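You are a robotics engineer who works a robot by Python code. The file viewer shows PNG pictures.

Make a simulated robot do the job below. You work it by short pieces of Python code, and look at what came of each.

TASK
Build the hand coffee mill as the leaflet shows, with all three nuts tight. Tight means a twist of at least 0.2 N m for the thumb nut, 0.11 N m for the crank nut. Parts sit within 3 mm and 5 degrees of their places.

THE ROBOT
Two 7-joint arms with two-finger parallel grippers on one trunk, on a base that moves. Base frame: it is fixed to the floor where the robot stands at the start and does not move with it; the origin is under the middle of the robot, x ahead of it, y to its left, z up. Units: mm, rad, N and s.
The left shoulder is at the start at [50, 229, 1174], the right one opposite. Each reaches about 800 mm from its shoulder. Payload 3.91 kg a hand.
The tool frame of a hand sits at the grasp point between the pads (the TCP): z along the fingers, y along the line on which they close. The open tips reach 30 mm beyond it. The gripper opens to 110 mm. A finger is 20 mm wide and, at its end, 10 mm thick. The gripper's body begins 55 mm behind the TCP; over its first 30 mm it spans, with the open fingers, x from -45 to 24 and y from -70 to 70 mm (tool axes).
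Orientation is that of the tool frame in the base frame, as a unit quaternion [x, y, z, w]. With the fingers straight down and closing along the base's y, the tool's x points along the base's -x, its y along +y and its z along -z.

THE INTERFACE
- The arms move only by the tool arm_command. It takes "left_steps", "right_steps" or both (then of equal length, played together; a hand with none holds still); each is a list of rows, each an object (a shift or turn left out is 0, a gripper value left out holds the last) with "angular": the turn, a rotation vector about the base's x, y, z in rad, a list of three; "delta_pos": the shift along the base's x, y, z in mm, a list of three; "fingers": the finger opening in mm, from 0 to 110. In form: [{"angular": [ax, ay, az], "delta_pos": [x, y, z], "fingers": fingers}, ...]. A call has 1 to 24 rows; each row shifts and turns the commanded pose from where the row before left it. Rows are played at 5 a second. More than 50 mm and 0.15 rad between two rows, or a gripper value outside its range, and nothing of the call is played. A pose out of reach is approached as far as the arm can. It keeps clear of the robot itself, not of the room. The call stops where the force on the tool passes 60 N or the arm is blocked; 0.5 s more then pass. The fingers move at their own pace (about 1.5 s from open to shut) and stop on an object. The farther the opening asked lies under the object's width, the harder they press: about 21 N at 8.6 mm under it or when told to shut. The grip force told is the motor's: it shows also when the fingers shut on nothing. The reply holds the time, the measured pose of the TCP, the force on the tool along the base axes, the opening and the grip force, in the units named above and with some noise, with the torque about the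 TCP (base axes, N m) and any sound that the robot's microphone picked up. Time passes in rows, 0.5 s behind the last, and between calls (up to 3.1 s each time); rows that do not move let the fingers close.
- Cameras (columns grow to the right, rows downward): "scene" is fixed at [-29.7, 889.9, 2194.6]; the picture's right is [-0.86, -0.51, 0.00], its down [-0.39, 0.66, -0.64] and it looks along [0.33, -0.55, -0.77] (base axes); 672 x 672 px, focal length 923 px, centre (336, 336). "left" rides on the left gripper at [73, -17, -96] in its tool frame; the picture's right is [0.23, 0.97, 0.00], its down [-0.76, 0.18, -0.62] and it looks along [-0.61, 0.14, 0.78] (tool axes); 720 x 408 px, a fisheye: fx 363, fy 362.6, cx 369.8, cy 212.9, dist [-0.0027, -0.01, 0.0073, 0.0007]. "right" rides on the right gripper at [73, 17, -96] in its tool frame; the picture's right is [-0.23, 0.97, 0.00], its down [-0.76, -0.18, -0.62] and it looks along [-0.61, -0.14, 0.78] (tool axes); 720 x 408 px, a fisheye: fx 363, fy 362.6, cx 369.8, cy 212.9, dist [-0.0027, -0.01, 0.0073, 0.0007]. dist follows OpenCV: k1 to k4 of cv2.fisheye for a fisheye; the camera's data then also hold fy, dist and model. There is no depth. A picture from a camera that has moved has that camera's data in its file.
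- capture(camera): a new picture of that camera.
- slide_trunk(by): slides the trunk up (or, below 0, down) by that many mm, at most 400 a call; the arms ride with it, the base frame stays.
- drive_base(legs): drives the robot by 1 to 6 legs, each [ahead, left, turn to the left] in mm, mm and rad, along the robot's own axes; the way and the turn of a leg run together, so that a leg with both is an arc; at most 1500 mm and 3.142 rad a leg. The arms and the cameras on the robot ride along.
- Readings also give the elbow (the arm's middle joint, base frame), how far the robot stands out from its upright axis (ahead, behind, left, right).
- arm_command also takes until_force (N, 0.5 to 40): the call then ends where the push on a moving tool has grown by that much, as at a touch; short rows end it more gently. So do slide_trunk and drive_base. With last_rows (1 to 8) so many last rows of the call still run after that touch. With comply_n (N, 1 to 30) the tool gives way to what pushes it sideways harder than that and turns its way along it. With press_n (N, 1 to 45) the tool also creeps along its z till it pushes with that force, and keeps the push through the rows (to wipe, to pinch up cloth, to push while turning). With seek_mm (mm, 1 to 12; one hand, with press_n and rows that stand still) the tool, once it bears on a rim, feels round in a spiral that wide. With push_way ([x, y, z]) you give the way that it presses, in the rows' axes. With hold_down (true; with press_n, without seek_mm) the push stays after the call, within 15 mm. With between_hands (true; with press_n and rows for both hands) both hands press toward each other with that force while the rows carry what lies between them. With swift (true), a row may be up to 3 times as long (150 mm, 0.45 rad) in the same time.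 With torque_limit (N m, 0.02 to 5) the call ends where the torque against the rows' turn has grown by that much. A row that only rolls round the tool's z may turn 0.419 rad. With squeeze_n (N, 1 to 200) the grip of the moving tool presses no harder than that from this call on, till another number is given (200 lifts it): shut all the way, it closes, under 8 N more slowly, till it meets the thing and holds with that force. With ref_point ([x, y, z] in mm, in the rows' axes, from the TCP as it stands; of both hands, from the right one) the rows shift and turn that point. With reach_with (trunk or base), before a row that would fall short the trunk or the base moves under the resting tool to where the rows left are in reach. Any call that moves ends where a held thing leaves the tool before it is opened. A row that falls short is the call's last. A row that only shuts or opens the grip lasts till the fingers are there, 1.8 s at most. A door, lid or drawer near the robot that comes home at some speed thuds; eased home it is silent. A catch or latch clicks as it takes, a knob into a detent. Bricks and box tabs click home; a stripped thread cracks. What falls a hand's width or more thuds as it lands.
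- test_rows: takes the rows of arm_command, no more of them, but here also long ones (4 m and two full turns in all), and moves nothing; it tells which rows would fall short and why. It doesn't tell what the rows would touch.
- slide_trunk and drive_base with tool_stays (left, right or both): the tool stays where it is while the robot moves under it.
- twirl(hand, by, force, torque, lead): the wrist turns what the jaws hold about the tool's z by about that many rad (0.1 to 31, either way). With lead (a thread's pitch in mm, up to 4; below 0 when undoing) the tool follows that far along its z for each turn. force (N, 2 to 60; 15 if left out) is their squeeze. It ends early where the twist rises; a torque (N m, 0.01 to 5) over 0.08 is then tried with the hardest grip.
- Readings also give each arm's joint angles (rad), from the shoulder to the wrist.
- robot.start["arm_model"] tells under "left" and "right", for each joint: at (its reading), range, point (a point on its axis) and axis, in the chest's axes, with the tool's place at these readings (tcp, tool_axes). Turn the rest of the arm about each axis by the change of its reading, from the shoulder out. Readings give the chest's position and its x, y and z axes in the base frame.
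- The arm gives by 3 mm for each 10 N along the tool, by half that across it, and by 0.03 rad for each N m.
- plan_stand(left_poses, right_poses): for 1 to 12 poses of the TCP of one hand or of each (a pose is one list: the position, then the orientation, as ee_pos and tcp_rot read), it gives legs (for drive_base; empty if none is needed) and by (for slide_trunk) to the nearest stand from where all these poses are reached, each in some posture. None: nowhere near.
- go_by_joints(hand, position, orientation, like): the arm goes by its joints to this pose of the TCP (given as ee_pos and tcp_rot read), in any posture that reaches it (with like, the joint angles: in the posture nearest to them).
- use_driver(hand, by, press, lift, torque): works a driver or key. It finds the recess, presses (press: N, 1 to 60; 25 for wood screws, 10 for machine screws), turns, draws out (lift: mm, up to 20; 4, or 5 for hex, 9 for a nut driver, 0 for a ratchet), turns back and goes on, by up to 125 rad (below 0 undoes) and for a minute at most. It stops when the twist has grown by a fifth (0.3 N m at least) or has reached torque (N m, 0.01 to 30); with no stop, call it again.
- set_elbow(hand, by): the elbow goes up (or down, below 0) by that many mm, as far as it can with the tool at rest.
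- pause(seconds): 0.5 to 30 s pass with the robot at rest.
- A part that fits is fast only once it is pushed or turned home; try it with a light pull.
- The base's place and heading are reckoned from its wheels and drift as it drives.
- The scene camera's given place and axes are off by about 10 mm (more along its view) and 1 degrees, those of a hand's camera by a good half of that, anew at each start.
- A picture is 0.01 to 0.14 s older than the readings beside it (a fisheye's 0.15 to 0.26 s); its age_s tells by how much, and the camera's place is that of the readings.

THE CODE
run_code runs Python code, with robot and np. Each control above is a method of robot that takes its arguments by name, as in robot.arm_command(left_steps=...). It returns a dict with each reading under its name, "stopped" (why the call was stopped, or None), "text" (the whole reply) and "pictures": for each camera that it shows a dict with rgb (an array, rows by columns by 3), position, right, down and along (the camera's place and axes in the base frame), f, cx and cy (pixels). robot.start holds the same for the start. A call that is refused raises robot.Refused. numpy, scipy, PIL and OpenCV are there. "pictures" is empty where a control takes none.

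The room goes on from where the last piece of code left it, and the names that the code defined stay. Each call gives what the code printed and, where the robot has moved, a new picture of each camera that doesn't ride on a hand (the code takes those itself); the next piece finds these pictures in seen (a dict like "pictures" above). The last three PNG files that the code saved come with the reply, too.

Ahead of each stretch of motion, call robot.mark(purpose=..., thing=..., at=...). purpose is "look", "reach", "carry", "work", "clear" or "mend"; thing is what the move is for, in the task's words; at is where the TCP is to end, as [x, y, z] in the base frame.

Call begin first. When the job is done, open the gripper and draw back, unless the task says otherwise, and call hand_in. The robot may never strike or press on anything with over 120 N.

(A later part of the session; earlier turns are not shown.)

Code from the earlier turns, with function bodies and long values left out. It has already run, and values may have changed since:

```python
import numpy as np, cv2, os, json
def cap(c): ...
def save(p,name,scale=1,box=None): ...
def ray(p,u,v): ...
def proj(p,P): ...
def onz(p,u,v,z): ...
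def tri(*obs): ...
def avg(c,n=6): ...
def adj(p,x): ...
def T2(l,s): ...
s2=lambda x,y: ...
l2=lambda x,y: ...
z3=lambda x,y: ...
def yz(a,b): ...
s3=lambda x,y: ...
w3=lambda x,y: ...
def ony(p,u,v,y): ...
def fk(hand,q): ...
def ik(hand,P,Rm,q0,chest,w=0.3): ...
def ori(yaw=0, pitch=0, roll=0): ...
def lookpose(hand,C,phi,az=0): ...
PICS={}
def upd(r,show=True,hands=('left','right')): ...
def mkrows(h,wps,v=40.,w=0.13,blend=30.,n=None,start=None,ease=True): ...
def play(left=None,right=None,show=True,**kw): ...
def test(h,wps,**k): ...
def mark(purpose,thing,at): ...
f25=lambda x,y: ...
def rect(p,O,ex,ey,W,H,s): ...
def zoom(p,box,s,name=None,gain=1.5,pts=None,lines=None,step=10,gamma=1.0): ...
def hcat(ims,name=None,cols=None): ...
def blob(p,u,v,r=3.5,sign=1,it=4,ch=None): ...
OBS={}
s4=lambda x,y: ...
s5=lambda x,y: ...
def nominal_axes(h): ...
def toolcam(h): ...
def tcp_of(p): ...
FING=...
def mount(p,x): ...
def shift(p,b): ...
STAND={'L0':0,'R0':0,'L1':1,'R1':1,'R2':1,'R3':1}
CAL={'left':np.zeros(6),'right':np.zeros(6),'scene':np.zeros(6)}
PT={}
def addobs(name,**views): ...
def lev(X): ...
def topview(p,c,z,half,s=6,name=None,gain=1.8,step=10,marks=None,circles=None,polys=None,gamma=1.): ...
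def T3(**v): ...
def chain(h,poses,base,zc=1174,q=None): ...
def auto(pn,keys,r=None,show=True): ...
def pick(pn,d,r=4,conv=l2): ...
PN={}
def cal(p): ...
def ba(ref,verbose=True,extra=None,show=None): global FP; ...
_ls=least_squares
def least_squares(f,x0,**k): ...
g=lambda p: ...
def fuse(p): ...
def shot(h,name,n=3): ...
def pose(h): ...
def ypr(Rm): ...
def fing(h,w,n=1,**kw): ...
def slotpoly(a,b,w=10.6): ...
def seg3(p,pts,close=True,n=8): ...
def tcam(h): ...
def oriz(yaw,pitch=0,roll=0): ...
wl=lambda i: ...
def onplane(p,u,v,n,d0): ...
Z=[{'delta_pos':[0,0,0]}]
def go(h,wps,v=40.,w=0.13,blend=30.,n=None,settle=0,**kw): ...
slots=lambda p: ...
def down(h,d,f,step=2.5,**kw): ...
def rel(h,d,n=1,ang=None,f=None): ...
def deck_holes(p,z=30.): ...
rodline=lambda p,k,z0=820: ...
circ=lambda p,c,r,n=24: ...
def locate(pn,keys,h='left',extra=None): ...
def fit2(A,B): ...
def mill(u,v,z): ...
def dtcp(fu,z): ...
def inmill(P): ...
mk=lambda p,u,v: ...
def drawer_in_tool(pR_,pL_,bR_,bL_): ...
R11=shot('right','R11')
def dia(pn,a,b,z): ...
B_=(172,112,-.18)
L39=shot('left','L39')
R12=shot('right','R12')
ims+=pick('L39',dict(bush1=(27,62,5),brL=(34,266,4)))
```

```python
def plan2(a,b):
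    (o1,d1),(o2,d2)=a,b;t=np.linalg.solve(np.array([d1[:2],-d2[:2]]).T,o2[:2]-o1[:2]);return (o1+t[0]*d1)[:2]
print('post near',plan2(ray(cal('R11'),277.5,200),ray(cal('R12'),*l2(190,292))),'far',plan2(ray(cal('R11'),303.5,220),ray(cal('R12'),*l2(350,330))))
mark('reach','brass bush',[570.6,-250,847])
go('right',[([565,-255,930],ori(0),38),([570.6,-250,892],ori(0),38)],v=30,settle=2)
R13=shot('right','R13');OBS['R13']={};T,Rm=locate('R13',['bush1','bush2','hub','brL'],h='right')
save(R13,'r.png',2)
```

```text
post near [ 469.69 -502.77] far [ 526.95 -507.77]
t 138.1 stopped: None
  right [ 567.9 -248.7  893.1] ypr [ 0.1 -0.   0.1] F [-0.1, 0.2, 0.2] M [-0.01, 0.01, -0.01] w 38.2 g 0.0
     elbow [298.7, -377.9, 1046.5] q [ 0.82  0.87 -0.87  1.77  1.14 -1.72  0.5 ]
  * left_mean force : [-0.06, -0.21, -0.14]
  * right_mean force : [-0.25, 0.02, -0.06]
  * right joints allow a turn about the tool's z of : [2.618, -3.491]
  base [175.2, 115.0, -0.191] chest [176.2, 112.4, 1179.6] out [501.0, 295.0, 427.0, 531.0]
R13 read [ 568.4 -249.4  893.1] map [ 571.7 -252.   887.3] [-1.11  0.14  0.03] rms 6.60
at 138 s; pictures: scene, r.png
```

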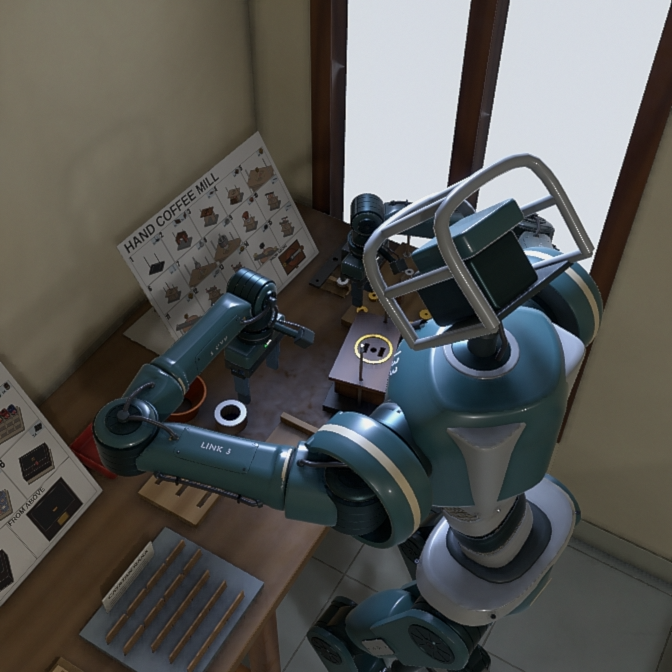

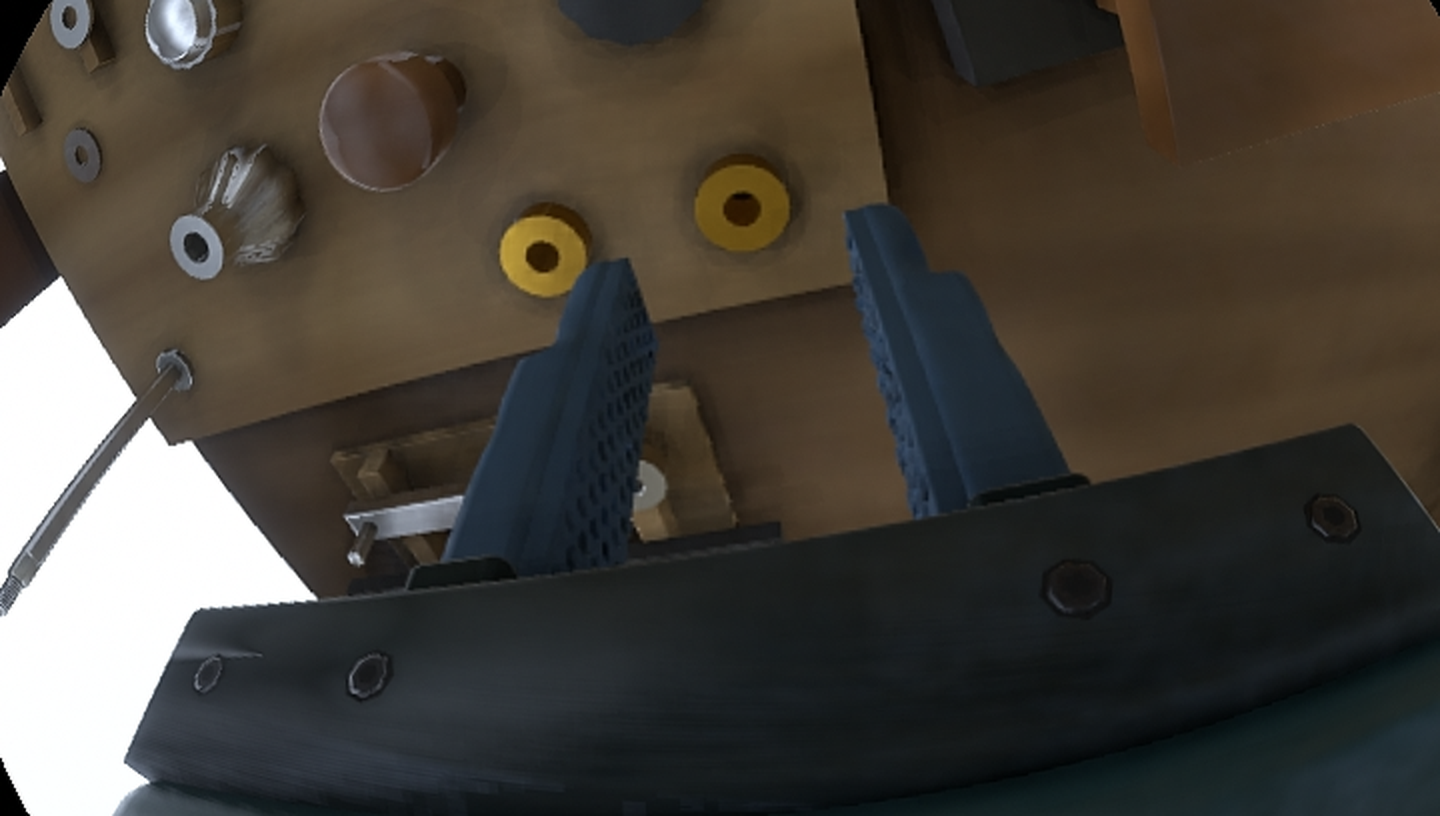

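```python
OBS['R13']={};PN.pop('R13',None)
ims=pick('R13',dict(bush1=(742,208,14),bush2=(543,256,13),cone=(196,247,9),w2=(82,155,6),w1=(70,18,6)))
addobs('collar',R13=l2(175,371))
hcat(ims,'a.png')
hcat([zoom(R13,(290,115,350,185),8,gain=2.5),zoom(R13,(405,90,465,160),8,gain=2.5),zoom(R13,(-2,262,38,312),11,gain=1.3)],'b.png')
ba(3,extra=lev,show=('bush','cone','w','collar'),verbose=False);print(PN['R13'],CAL['right'])
```

```text
bush1 [ 570.1 -250.   825. ] [0.5 0.4 0.7]
bush2 [ 570.2 -300.   824.9] [0.5 0.4 0.7]
collar [ 570.5 -450.2  818. ] [0.6 0.5 0.8]
cone [ 530.4 -379.6  845.5] [0.5 0.4 0.7]
w1 [ 452.6 -409.8  825.6] [0.5 0.5 0.8]
w2 [ 488.8 -439.1  817.9] [0.5 0.5 0.8]
[-0.    0.    0.    0.09  0.17  0.49] [-0.01  0.    0.   -1.45  6.45 12.81]
at 138 s; pictures: a.png, b.png
```

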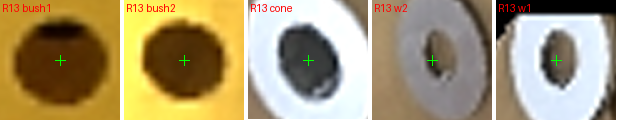

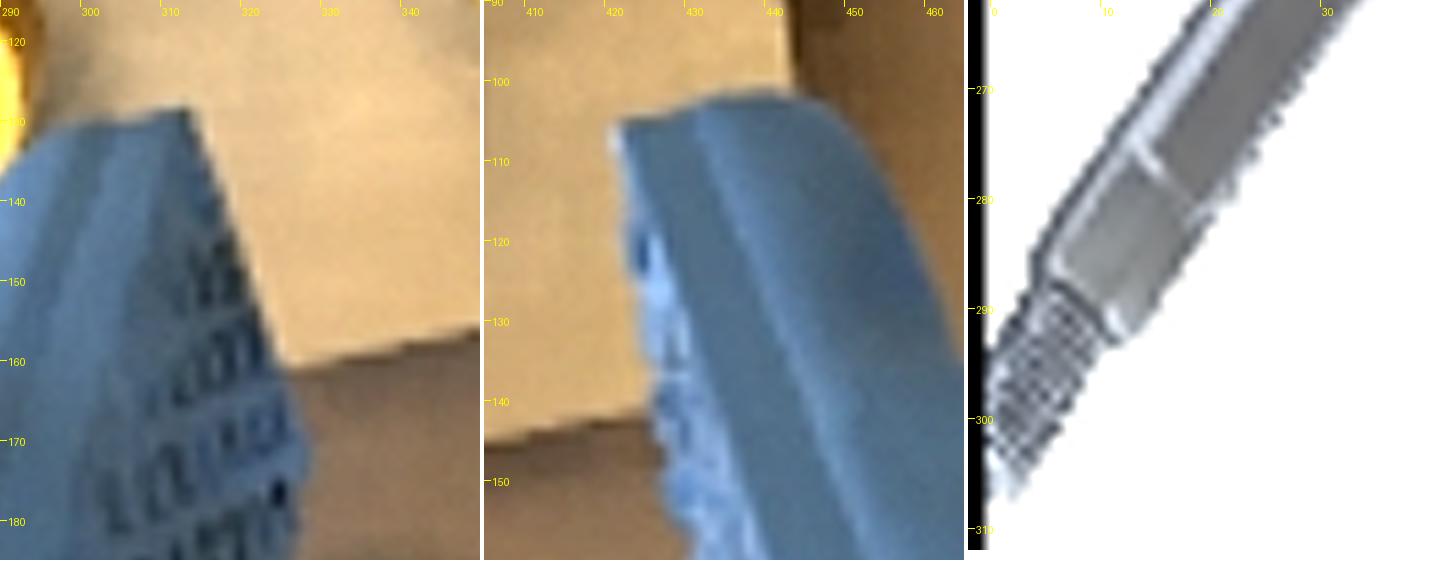

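```python
FING['right']+=[((10,-19.1,30),(313.6,128.3)),((-10,-19.1,30),(329,171.5)),((10,19.1,30),(421.2,105))]
ba(3,extra=lev,show=('zzz',),verbose=False)
TC={h:tcam(h) for h in('left','right')}
play(right=rel('right',[0.3,-0.2,-34],2,f=32)+rel('right',[0,0,-11],3)+Z*2)
R14=shot('right','R14');print(R14['T'])
def hole_tool(pn,h,uv,z,r):
    u,v=blob(PICS[pn],*uv,r,it=8);return onz(TC[h],u,v,z),(u,v)
uv=proj(cal(R14),PT['bush1']);X,uv=hole_tool('R14','right',uv,R14['T'][2]-PT['bush1'][2],18);print(X)
zoom(R14,(270,70,470,220),5,'a.png',gain=1.8,pts=[uv],lines=[circ(TC['right'],X,11)],step=20)
```

```text
t 139.6 stopped: None
  right [ 568.6 -248.8  849.1] ypr [ 0.1 -0.   0.1] F [-0.2, 0.2, 0.0] M [0.01, -0.01, -0.04] w 31.7 g 0.1
     elbow [294.5, -369.2, 1031.1] q [ 0.75  0.85 -0.9   1.71  1.07 -1.63  0.47]
  * left_mean force : [-0.17, 0.25, -0.27]
  * right_mean force : [0.34, 0.03, 0.28]
  * right joints allow a turn about the tool's z of : [2.793, -3.491]
  base [175.2, 115.0, -0.191] chest [176.2, 112.4, 1179.6] out [502.0, 295.0, 427.0, 525.0]
[ 569.39 -248.75  848.76]
[-0.8  -0.75 23.93]
at 140 s; pictures: scene, a.png
```

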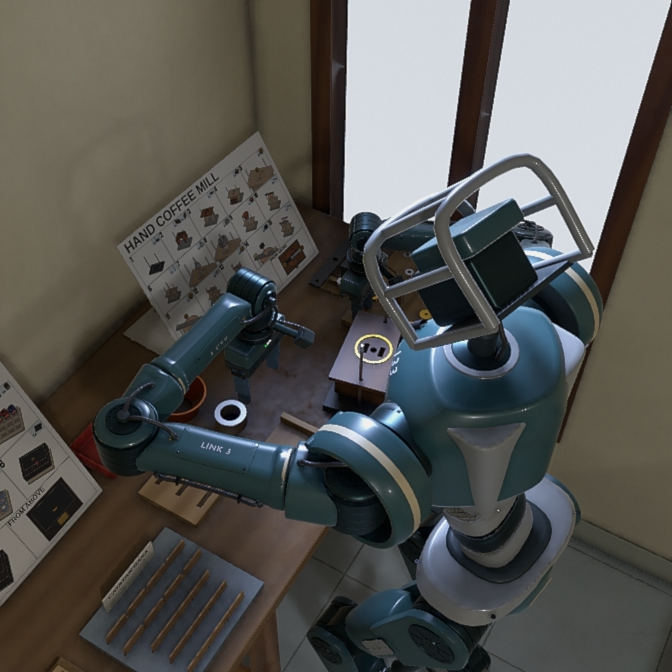

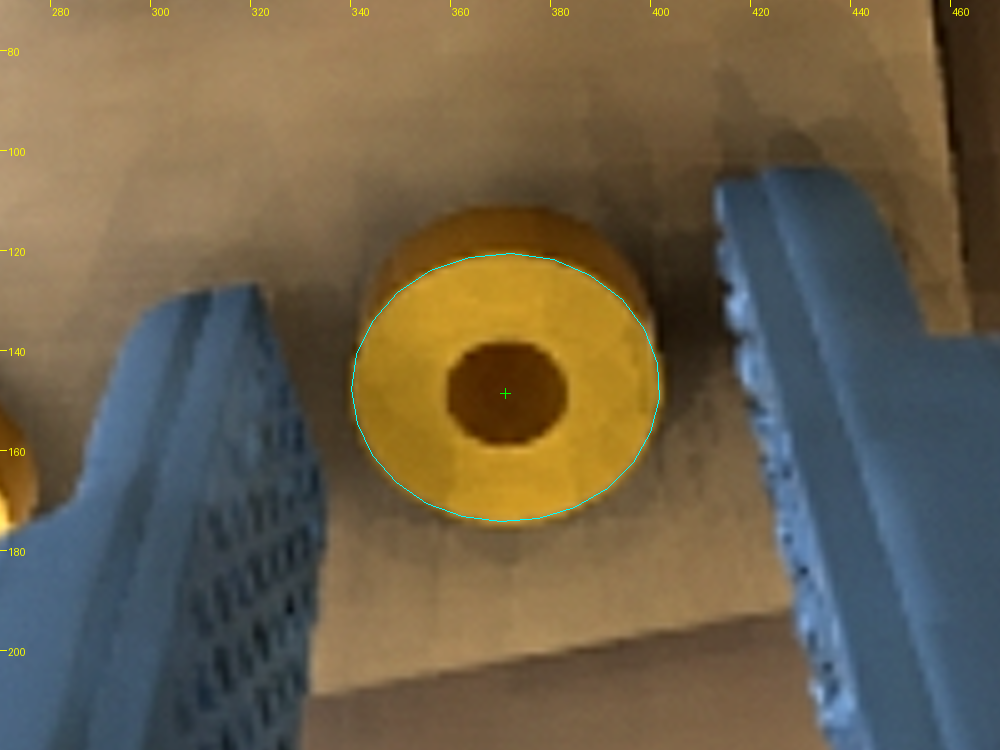

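```python
play(right=rel('right',[0.6,-0.7,-0.8],1),show=False)
fing('right',0)
R15=shot('right','R15');zb=R15['T'][2]-PT['bush1'][2];Xb,uv=hole_tool('R15','right',uv,zb,18);print(R15['T'],Xb)
MC=np.array([470.,-108.6]);MA=np.radians(10.4)
mark('carry','brass bush',mill(0,0,930))
T=R15['T']
go('right',[(T+[0,0,40],None),([565,-225,965],ori(3)),([540,-125,975],ori(10.4)),(mill(0,0,972),None)],v=32,blend=25,settle=2)
R16=shot('right','R16');print(R16['T'],ypr(R16['R']));save(R16,'r.png',2)
```

```text
t 140.9 stopped: None
  right [ 569.6 -249.   847.3] ypr [ 0.1 -0.   0.1] F [-0.1, -0.2, -0.2] M [0.04, 0.02, 0.01] w 21.1 g 21.0
     elbow [295.6, -371.0, 1030.2] q [ 0.75  0.85 -0.91  1.7   1.07 -1.62  0.47]
  * left_mean force : [-0.08, -0.21, 0.03]
  * right_mean force : [0.12, 0.25, -0.21]
  * right joints allow a turn about the tool's z of : [2.793, -3.491]
  base [175.2, 115.0, -0.191] chest [176.2, 112.4, 1179.6] out [502.0, 295.0, 427.0, 525.0]
[ 569.82 -249.13  847.56] [-0.12 -0.09 22.73]
t 143.6 stopped: None
  right [ 471.6 -107.7  970. ] ypr [10.1  0.1  0. ] F [-0.2, -0.3, -0.9] M [-0.01, 0.02, 0.0] w 21.1 g 21.3
     elbow [343.3, -372.4, 1102.7] q [ 1.19  0.84 -1.23  2.29  1.41 -1.78  1.02]
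  * left_mean force : [-0.32, 0.06, 0.19]
  * right_mean force : [-0.33, -0.13, -0.35]
  * right joints allow a turn about the tool's z of : [1.92, -4.014]
  base [175.2, 115.0, -0.191] chest [176.2, 112.3, 1179.1] out [435.0, 295.0, 427.0, 513.0]
[ 471.17 -108.37  970.42] [10.13  0.13 -0.01]
at 144 s; pictures: scene, r.png
```

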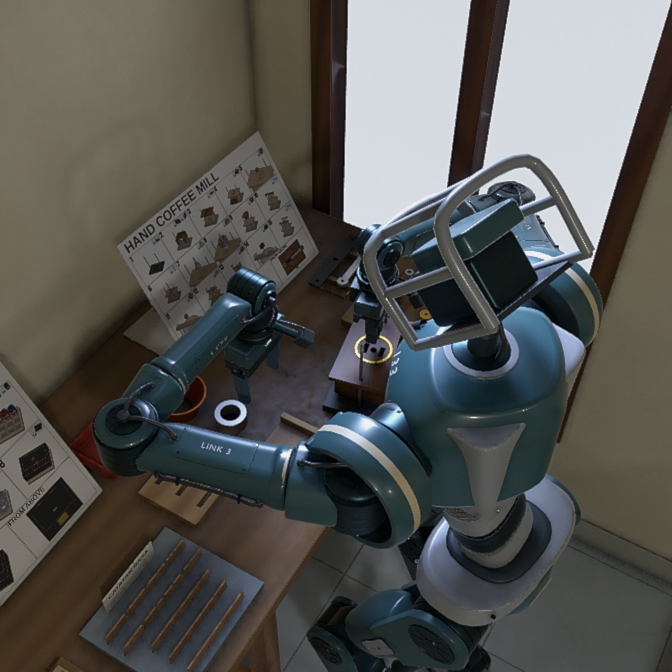

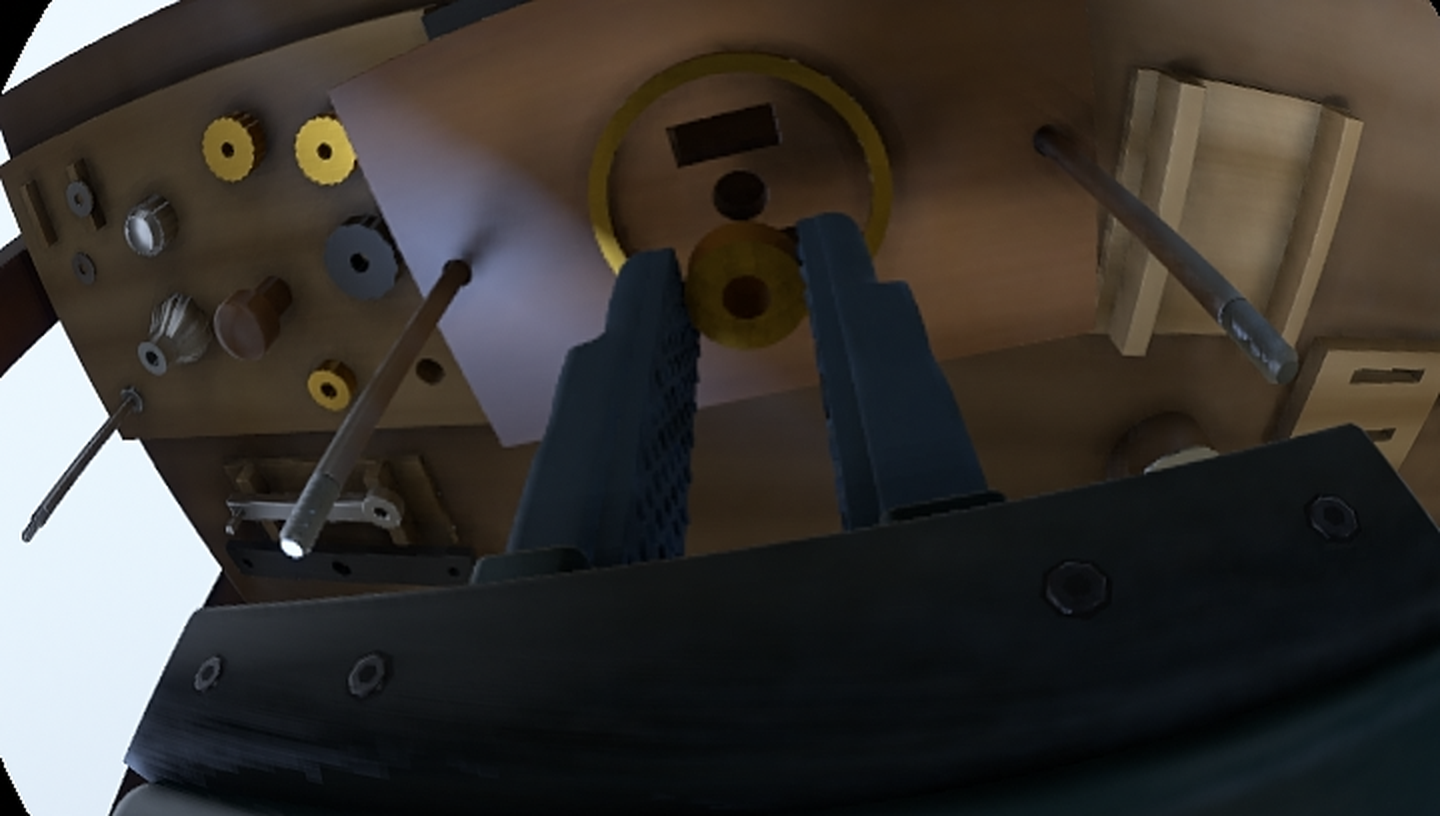

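```python
def sample(p,X):
    uv=proj(p,X).astype(np.float32)
    return cv2.remap(p['rgb'].astype(np.float32),uv[...,0],uv[...,1],cv2.INTER_CUBIC)
def fitcirc(p,c,r,span=1.5,arcs=((0,360),),fixr=False,it=3,quiet=False):
    c=np.array(c,float)
    ang=np.radians(np.concatenate([np.arange(a,b,4.) for a,b in arcs]))
    for k in range(it):
        sp=span if k==0 else max(span*.6,.7)
        t=np.arange(-sp,sp+1e-6,.05)
        X=np.stack([c[0]+np.outer(np.cos(ang),r+t),c[1]+np.outer(np.sin(ang),r+t),np.full((len(ang),len(t)),c[2])],-1)
        a=np.sqrt(np.clip(sample(p,X),0,None)+4);a=cv2.GaussianBlur(a,(0,0),sigmaX=3,sigmaY=0.6)
        gm=np.linalg.norm(np.gradient(a,axis=1),axis=2);j=gm.argmax(1);w=gm.max(1)
        ok=(j>1)&(j<len(t)-2);P_=X[np.arange(len(ang)),j,:2][ok];w=np.minimum(w[ok]/np.median(w[ok]),1)
        s=_ls(lambda x:(np.linalg.norm(P_-x[:2],axis=1)-(r if fixr else x[2]))*w,np.r_[c[:2],r],loss='cauchy',f_scale=.15)
        c[:2]=s.x[:2];r=r if fixr else s.x[2]
    if not quiet: print('circle',c.round(2),'r %.2f'%r,'n',ok.sum(),'med %.2f'%np.median(np.abs(s.fun)))
    return c,r
def tview(pn):
    h=PICS[pn]['hand'];return dict(TC[h],rgb=PICS[pn]['rgb'])
p=cal(R16);c0=onz(p,*l2(740,195),899.3);print(c0)
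cH,rH=fitcirc(p,c0,6.2)
cR,rR=fitcirc(p,[cH[0],cH[1],902.8],35.2,arcs=((75,285),))
cR2,rR2=fitcirc(p,[cH[0],cH[1],902.8],30.6,arcs=((100,260),))
print('holes',onz(p,*l2(457,271),899.3),onz(p,*l2(1045,139),899.3))
print('rod tops',onz(p,*l2(292.5,547),993),onz(p,*l2(1284,368),993))
cb,rb=fitcirc(tview('R16'),Xb,4.3);cb2,rb2=fitcirc(tview('R16'),Xb,11,arcs=((130,230),))
print('bush in base',R16['T']+R16['R'].apply(cb+[0,0,16]))
topview(R16,cH,899.3,42,9,'a.png',gain=2.5,circles=[(cH[0],cH[1],rH)])
```

```text
[ 470.17 -109.27  899.3 ]
circle [ 470.32 -109.39  899.3 ] r 6.23 n 90 med 0.10
circle [ 470.16 -109.38  902.8 ] r 35.11 n 53 med 0.11
circle [ 470.42 -109.5   902.8 ] r 30.73 n 40 med 0.06
holes [ 484.23 -183.08  899.3 ] [455.72 -36.09 899.3 ]
rod tops [ 485.62 -184.14  993.  ] [457.46 -33.3  993.  ]
circle [-0.19 -0.03 22.73] r 4.31 n 90 med 0.05
circle [ 0.06  0.01 22.73] r 11.08 n 25 med 0.03
bush in base [ 471.27 -108.39  931.68]
at 144 s; pictures: a.png
```

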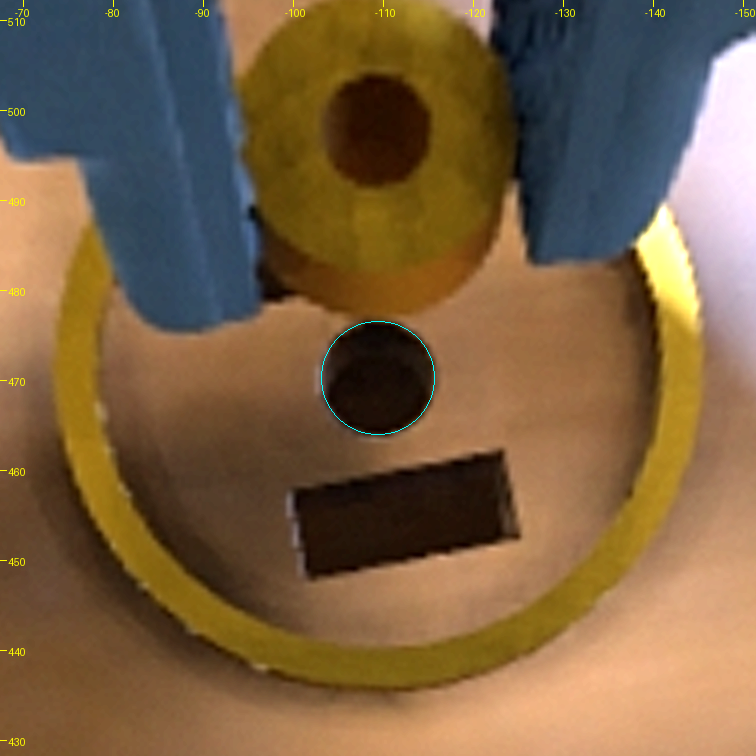

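```python
MC=np.array([470.3,-109.4]);MA=np.radians(10.9)
def ringoff(pn,tip,zr=902.8,arcs=((75,285),),r=35.15):
    P_=PICS[pn];p=cal(P_);c,r_=fitcirc(p,[MC[0],MC[1],zr],r,arcs=arcs,span=2.5)
    B=P_['T']+P_['R'].apply(tip);print('TCP',P_['T'],'offset to go',(c-B)[:2]);return (c-B)*[1,1,0]
play(right=rel('right',[-0.6,-0.9,-28],4)+Z*2,show=False)
R17=shot('right','R17');d=ringoff('R17',[-0.1,0,38])
```

```text
circle [ 470.32 -110.03  902.8 ] r 35.07 n 53 med 0.10
TCP [ 469.49 -110.39  943.91] offset to go [0.74 0.42]
at 145 s; pictures: scene
```

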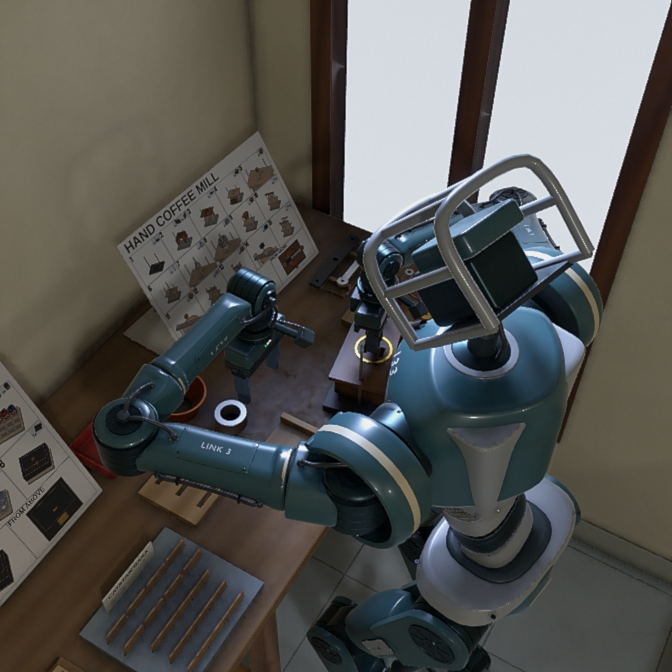

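```python
play(right=rel('right',d+[0,0,-2],1),show=False)
play(right=Z*8,press_n=5)
R18=shot('right','R18');d=ringoff('R18',[-0.1,0,38])
```

```text
t 147.2 stopped: None
  right [ 470.1 -110.1  939.1] ypr [10.1  0.  -0.1] F [-0.2, -1.3, 5.6] M [-0.02, 0.0, -0.03] w 21.1 g 21.0
     elbow [333.9, -375.9, 1088.3] q [ 1.12  0.85 -1.27  2.27  1.31 -1.72  0.99]
  * left_mean force : [0.04, 0.01, -0.11]
  * right_mean force : [-0.26, -0.39, 3.91]
  * right joints allow a turn about the tool's z of : [2.094, -4.014]
  base [175.2, 115.0, -0.191] chest [175.9, 112.5, 1179.1] out [434.0, 295.0, 427.0, 514.0]
circle [ 470.18 -109.64  902.8 ] r 35.24 n 53 med 0.06
TCP [ 470.65 -110.23  938.71] offset to go [-0.59  0.66]
at 147 s; pictures: scene
```

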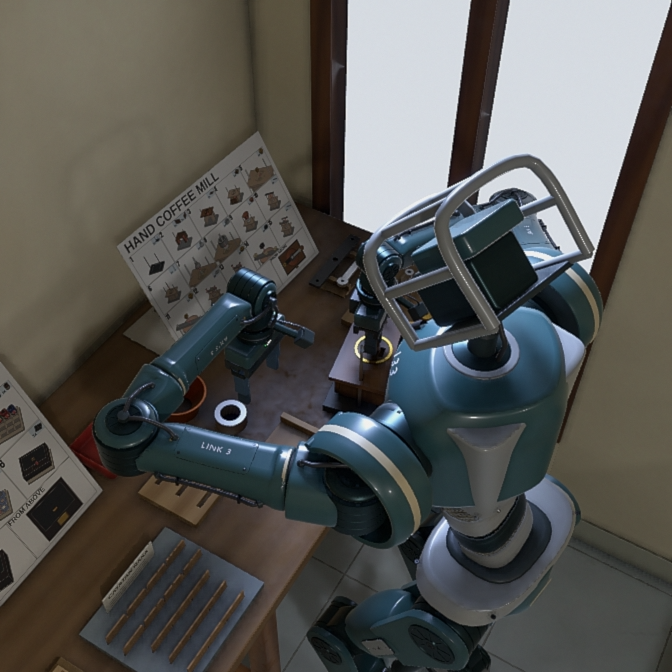

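```python
mark('work','brass bush',mill(0,0,930))
play(right=rel('right',[-0.75,1.0,0],4)+Z*5,press_n=4)
R19=shot('right','R19');d=ringoff('R19',[-0.1,0,38])
```

```text
t 149.3 stopped: None
  right [ 468.9 -109.   933.2] ypr [10.1  0.1  0. ] F [0.2, 0.2, 0.1] M [-0.03, 0.04, 0.02] w 21.1 g 21.2
     elbow [335.0, -376.3, 1086.9] q [ 1.11  0.85 -1.28  2.27  1.3  -1.72  0.99]
  * left_mean force : [-0.09, -0.3, 0.12]
  * right_mean force : [0.11, 0.03, -0.11]
  * right joints allow a turn about the tool's z of : [2.094, -4.014]
  base [175.2, 115.0, -0.191] chest [176.2, 112.4, 1179.1] out [435.0, 295.0, 427.0, 514.0]
circle [ 470.85 -109.92  902.8 ] r 35.28 n 53 med 0.08
TCP [ 469.89 -109.52  933.73] offset to go [ 0.91 -0.36]
at 149 s; pictures: scene
```

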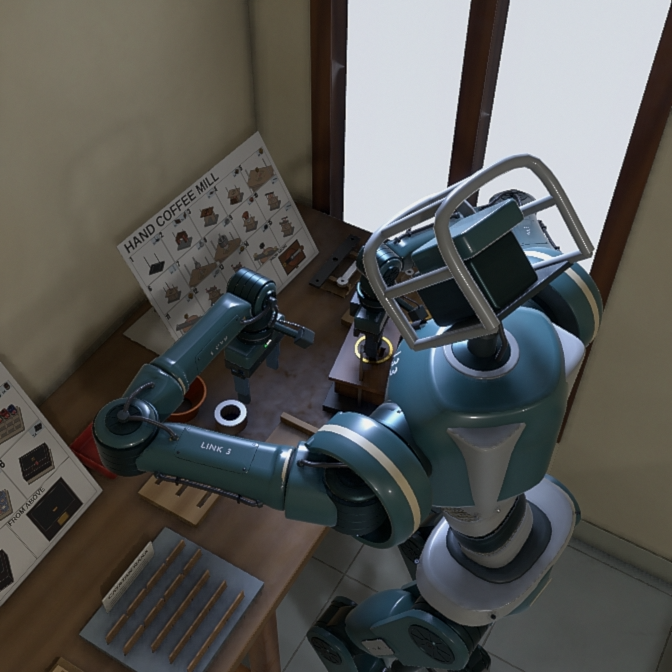

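```python
print(pose('right'),pose('left'))
print(PT.keys())
```

```text
(array([ 469.89, -109.52,  933.73]), Rotation.from_matrix(array([[-0.98, -0.18, -0.  ],
                            [-0.18,  0.98, -0.  ],
                            [ 0.  , -0.  , -1.  ]]))) (array([ 572.17,  115.17, 1006.35]), Rotation.from_matrix(array([[-1., -0., -0.],
                            [-0.,  1.,  0.],
                            [ 0.,  0., -1.]])))
dict_keys(['black', 'brC', 'brL', 'brR', 'bush1', 'bush2', 'cone', 'g1', 'g2', 'hub', 'leafBL', 'leafBR', 'lidC', 'lidF', 'lidN', 'nut1', 'nut2', 'w1', 'w2', 'c_dBL', 'c_dBR', 'c_dFL', 'c_dFRb', 'c_dknob', 'c_pBL', 'c_pBR', 'c_pFL', 'c_pFR', 'c_w1bl', 'c_w1br', 'c_w1fl', 'c_w1fr', 'c_w1nl', 'c_w1nr', 'c_w2fl', 'c_w2fr', 'c_w2nl', 'c_w2nr', 'c_w3fl', 'c_w3fr', 'c_w3nl', 'c_w3nr', 'rodL', 'rodR', 'sBl', 'sBr', 'sLb', 'sLf', 'sRb', 'sRf', 'c_rackNR', 'collar'])
at 149 s; pictures: none, as the robot has not moved
```

```python
mark('work','brass bush into the deck',[469.6,-109.4,930])
r=play(right=Z*6,press_n=8)
print(pose('right')[0])
p=shot('right','b1_in');save(p,'a.png',2)
print(ypr(ori(10,20,5)),ypr(oriz(10,20,5)), ori(0,20,0).apply([0,0,1]), ori(0,0,20).apply([0,0,1]), oriz(90,20,0).apply([0,0,1]),ori(90,20,0).apply([0,0,1]))
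print(list(PICS.keys()))
```

```text
t 150.7 stopped: None
  right [ 470.2 -108.6  930.4] ypr [10.1  0.1  0. ] F [-1.1, -0.4, 7.7] M [-0.01, 0.09, 0.0] w 21.1 g 21.8
     elbow [331.9, -372.9, 1085.6] q [ 1.1   0.85 -1.28  2.27  1.29 -1.71  0.99]
  * left_mean force : [0.05, 0.08, 0.08]
  * right_mean force : [-1.01, -0.55, 6.87]
  * right joints allow a turn about the tool's z of : [2.094, -4.014]
  base [175.2, 115.0, -0.191] chest [175.7, 112.6, 1179.1] out [434.0, 295.0, 427.0, 514.0]
[ 469.53 -109.12  930.92]
[ 10. -20.   5.] [10. 20.  5.] [ 0.34  0.   -0.94] [ 0.    0.34 -0.94] [-0.   -0.34 -0.94] [ 0.    0.34 -0.94]
['L0', 'R0', 'L1', 'R1', 'S1', 'R2', 'R3', 'S0', 'R4', 'L2', 'R5', 'L3', 'R6', 'L3b', 'L3c', 'L4', 'L5', 'L6', 'S2', 'L7', 'S3', 'L8', 'L9', 'L10', 'L11', 'S4', 'L12', 'L13', 'L14', 'S5', 'L15', 'L16', 'L17', 'L18', 'L19', 'L20', 'L21', 'L22', 'L23', 'L24', 'L25', 'L26', 'L27', 'L28', 'L29', 'L30', 'S6', 'L31', 'L32', 'R7', 'S7', 'L33', 'R8', 'S8', 'R9', 'S9', 'L34', 'R10', 'S10', 'L35', 'L36', 'L37', 'R11', 'Sx', 'L38', 'L39', 'R12', 'S11', 'R13', 'R14', 'R15', 'R16', 'R17', 'R18', 'R19', 'b1_in']
at 151 s; pictures: scene, a.png
```

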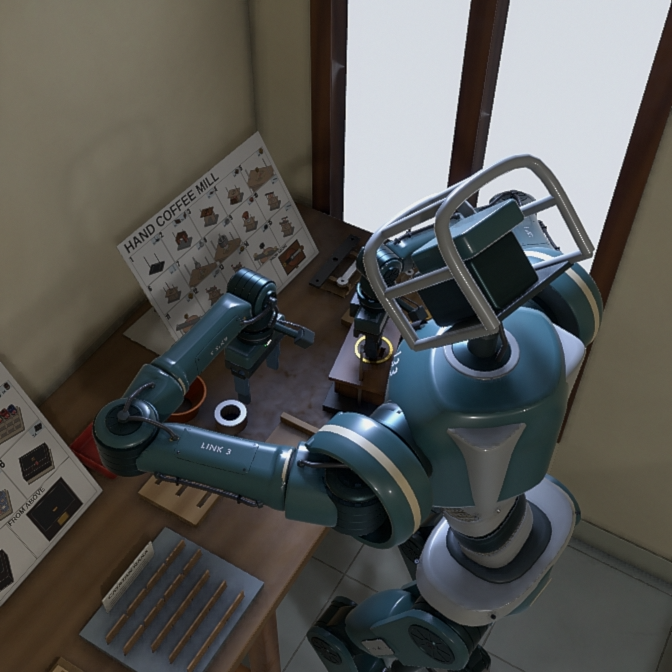

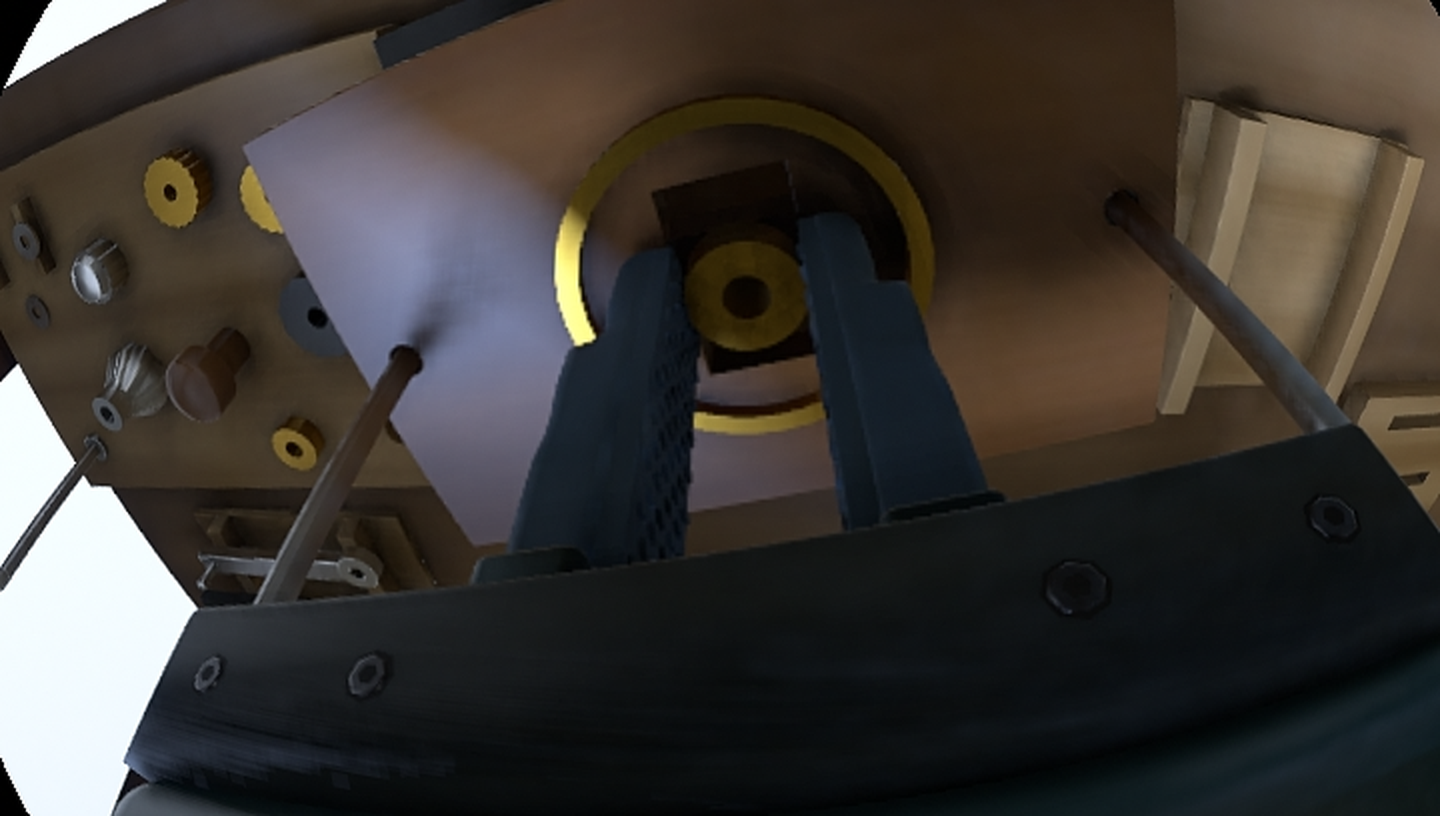

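```python
for k in ['R12','R13','R14','R15','R16','R17','R18','R19']:
    print(k,PICS[k]['T'].round(),ypr(PICS[k]['R']).round(),STAND.get(k))
ims=[]
for k in ['R16','R17']:
    p=cal(k)
    lines=[proj(p,seg3([470,-503,800],[470,-503,1100])),proj(p,seg3([527,-503,800],[527,-503,1100])),proj(p,seg3([450,-510,799],[750,-510,799])),proj(p,seg3([570.5,-450.2,818],[570.5,-450.2,924]))]
    zoom(p,(0,0,720,408),2,name=k+'.png',lines=lines,step=50,gain=1.8)
```

```text
R12 [ 494. -381.  975.] [ -0. -15.  -0.] 3
R13 [ 568. -249.  893.] [ 0. -0.  0.] 3
R14 [ 569. -249.  849.] [ 0. -0.  0.] 3
R15 [ 570. -249.  848.] [ 0. -0.  0.] 3
R16 [ 471. -108.  970.] [10.  0. -0.] 3
R17 [ 469. -110.  944.] [10.  0. -0.] 3
R18 [ 471. -110.  939.] [10. -0. -0.] 3
R19 [ 470. -110.  934.] [10.  0. -0.] 3
Traceback (most recent call last):
  File "code102", line 6, in <module>
    lines=[proj(p,seg3([470,-503,800],[470,-503,1100])),proj(p,seg3([527,-503,800],[527,-503,1100])),proj(p,seg3([450,-510,799],[750,-510,799])),proj(p,seg3([570.5,-450.2,818],[570.5,-450.2,924]))]
                  ~~~~^^^^^^^^^^^^^^^^^^^^^^^^^^^^^^^^
  File "code37", line 11, in seg3
    return proj(p,np.concatenate([np.linspace(a,b,n) for a,b in zip(pts[:-1],pts[1:])]))
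  File "code2", line 17, in proj
    P=np.asarray(P,float); d=P-np.array(p['position'])
                                        ~^^^^^^^^^^^^
TypeError: list indices must be integers or slices, not str
at 151 s; pictures: none, as the robot has not moved
```

```python
for k in ['R12','R13']:
    p=cal(k)
    S=lambda *a:seg3(p,[np.array(x,float) for x in a])
    lines=[S([470,-503,800],[470,-503,1100]),S([527,-503,800],[527,-503,1100]),S([450,-510,799],[750,-510,799])]
    zoom(p,(0,0,720,408),2,name=k+'.png',lines=lines,step=50,gain=1.8)
```

```text
at 151 s; pictures: R12.png, R13.png
```

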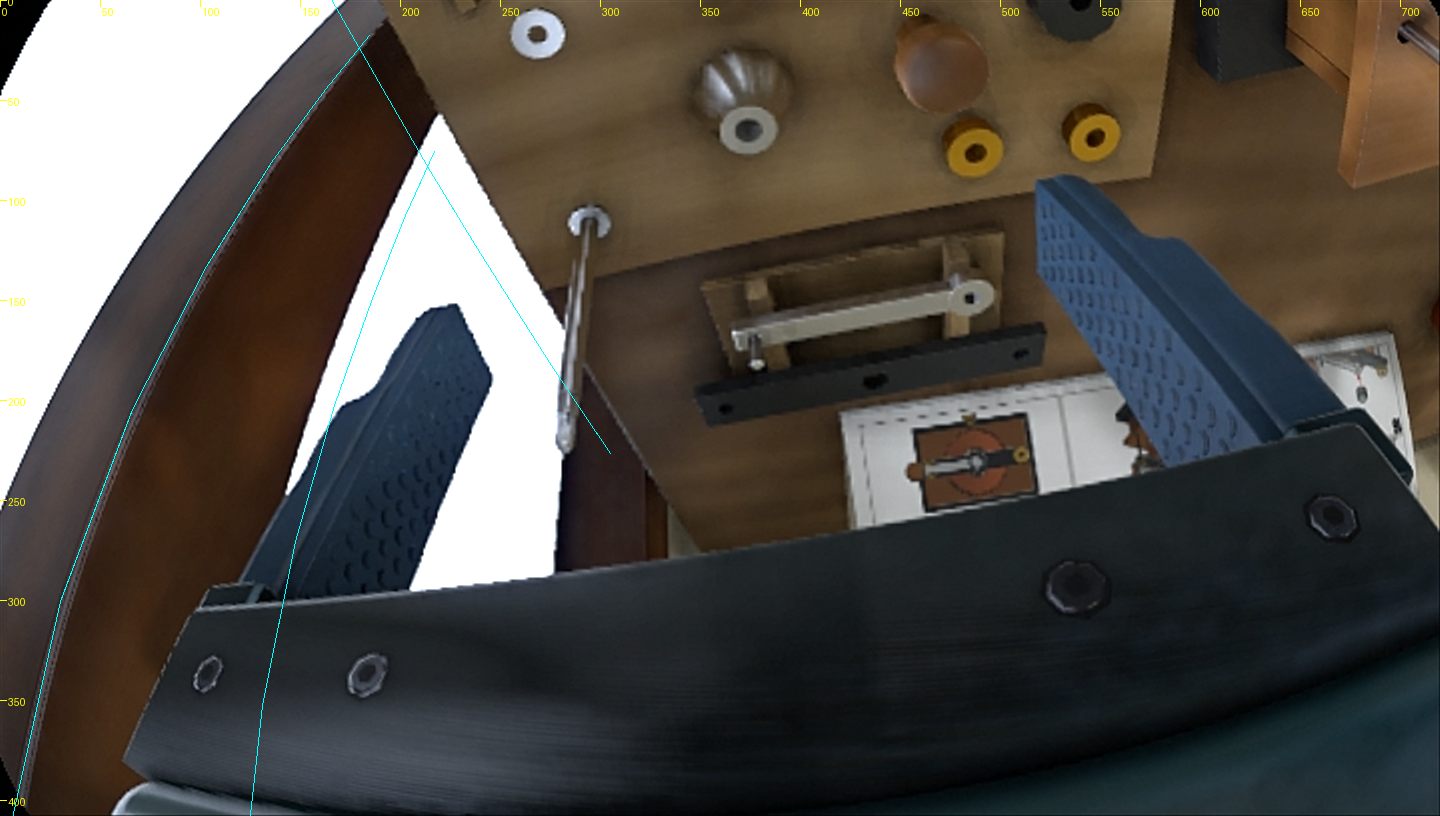

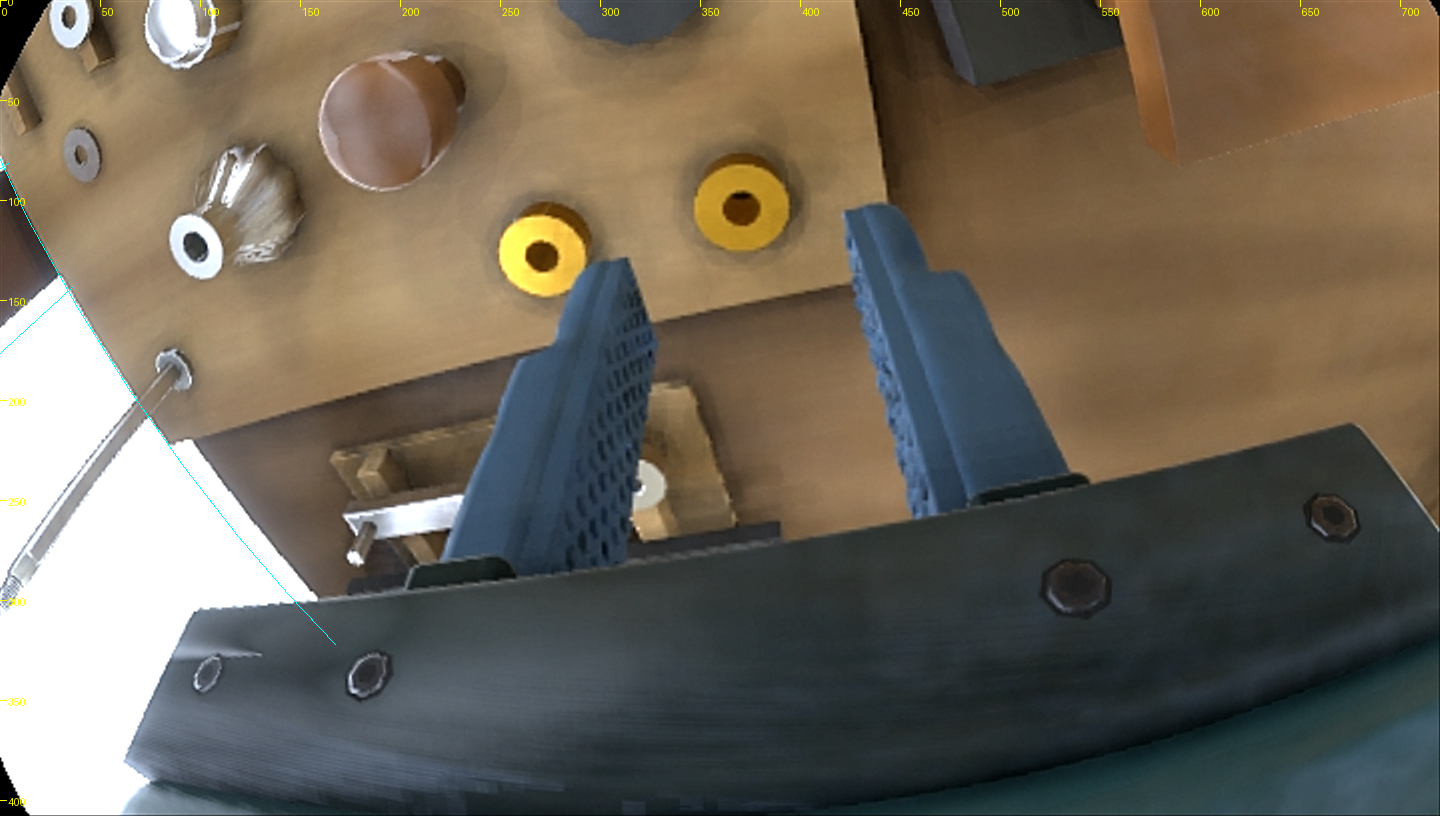

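```python
Rs=ori(-90,12,0)
SH=np.array([570.5,-450.2,897.])
Pg=SH-Rs.apply([0,0,12])
print(Pg)
T0,_=pose('right')
wps=[([T0[0],T0[1],970],None,29),([535,-150,995],ori(-10,3,0),30),([570,-350,1000],ori(-75,10,0),30),(Pg+[0,0,65],Rs,30)]
test('right',wps+[(Pg,Rs,30)])
chain('right',[('a',*wps[1][:2]),('b',*wps[2][:2]),('c',*wps[3][:2]),('g',Pg,Rs),('up',Pg+[0,0,60],Rs),('mill',mill(0,0,1030),ori(-79,12,0)),('mill2',mill(0,0,997),ori(-79,12,0))],(175.2,115,-0.191),1179)
print(robot.start['arm_model']['right'])
```

```text
[ 570.5  -447.71  908.74]
every row is in reach
  a err 0.0 [ 1.24  0.86 -1.16  2.07  1.4  -1.79  1.13] elbow [ 343. -377. 1116.] wrist local [ 394. -192.    6.]
  b err 0.0 [ 1.23  1.09 -1.1   1.71  1.26 -1.77  1.66] elbow [ 280. -410. 1135.] wrist local [ 461. -352.    8.]
  c err 0.0 [ 1.21  1.12 -1.12  1.44  1.19 -1.68  1.63] elbow [ 271. -413. 1133.] wrist local [ 487. -439.  -19.]
  g err 0.0 [ 1.1   1.1  -1.16  1.4   1.16 -1.53  1.65] elbow [ 271. -410. 1114.] wrist local [ 487. -439.  -84.]
  up err 0.0 [ 1.2   1.12 -1.12  1.44  1.19 -1.67  1.63] elbow [ 271. -413. 1132.] wrist local [ 487. -439.  -24.]
  mill err 0.0 [ 1.43  0.73 -1.28  2.29  1.53 -1.98  2.72] elbow [ 383. -353. 1151.] wrist local [ 318. -128.   37.]
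  mill2 err 0.0 [ 1.37  0.74 -1.35  2.3   1.43 -1.93  2.7 ] elbow [ 378. -355. 1135.] wrist local [ 318. -128.    4.]
{'at': [0.06981, 2.41152, 0.15324, 2.26491, 2.38133, -1.21894, 0.57945], 'range': [[-1.15192, 2.96706], [-0.40143, 2.56563], [-2.56563, 2.56563], [0.03491, 2.51327], [-2.86234, 2.86234], [-2.00713, 2.00713], [-3.00197, 3.00197]], 'point': [[50.0, -164.6, 0.0], [50.0, -229.0, 0.0], [45.2, -291.0, 69.1], [53.5, -433.5, 233.8], [140.6, -392.9, 214.4], [300.9, -288.1, 144.1], [300.9, -288.1, 89.1]], 'axis': [[0.0, -1.0, 0.0], [-0.9976, 0.0, -0.0697], [-0.0519, -0.6669, 0.7433], [-0.1982, 0.7364, 0.6469], [0.7856, 0.514, -0.3445], [0.5476, -0.8368, 0.0001], [0.0003, 0.0, -1.0]], 'slides': [False, False, False, False, False, False, False], 'tcp': [300.9, -288.1, -45.9], 'tool_axes': [[-1.0, 0.0001, -0.0003], [0.0001, 1.0, 0.0], [0.0003, 0.0, -1.0]]}
at 151 s; pictures: scene
```

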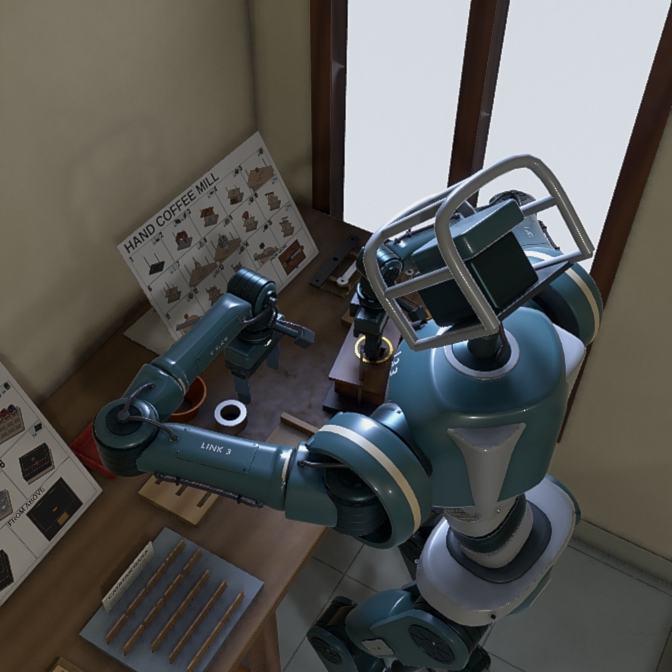

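```python
mark('clear','brass bush in the deck',[T0[0],T0[1],965])
play(right=[{'fingers':29.}]*2+rel('right',[0,0,3],1)+rel('right',[0,0,27],2),show=False)
p=shot('right','R20',n=1)
mark('reach','shaft',Pg)
T1,_=pose('right')
wps=[([T1[0]+8,T1[1],985],None,30),([535,-150,998],ori(-10,3,0),30),([570,-350,1000],ori(-75,10,0),30),(Pg+[0,0,58],Rs,30)]
go('right',wps,settle=2)
p=shot('right','R21');save(p,'a.png',2);save(PICS['R20'],'b.png',2)
```

```text
t 156.7 stopped: None
  right [ 567.5 -445.9  966.2] ypr [-89.6 -12.1  -0.3] F [-0.1, 0.8, -0.1] M [0.02, 0.04, 0.0] w 29.7 g 0.1
     elbow [268.9, -417.1, 1126.9] q [ 1.18  1.13 -1.1   1.46  1.18 -1.68  1.64]
  * left_mean force : [-0.21, -0.17, -0.26]
  * right_mean force : [-0.05, -0.29, 0.07]
  * right joints allow a turn about the tool's z of : [1.396, -4.538]
  base [175.2, 115.0, -0.191] chest [177.0, 113.5, 1177.4] out [548.0, 295.0, 427.0, 564.0]
at 157 s; pictures: scene, a.png, b.png
```

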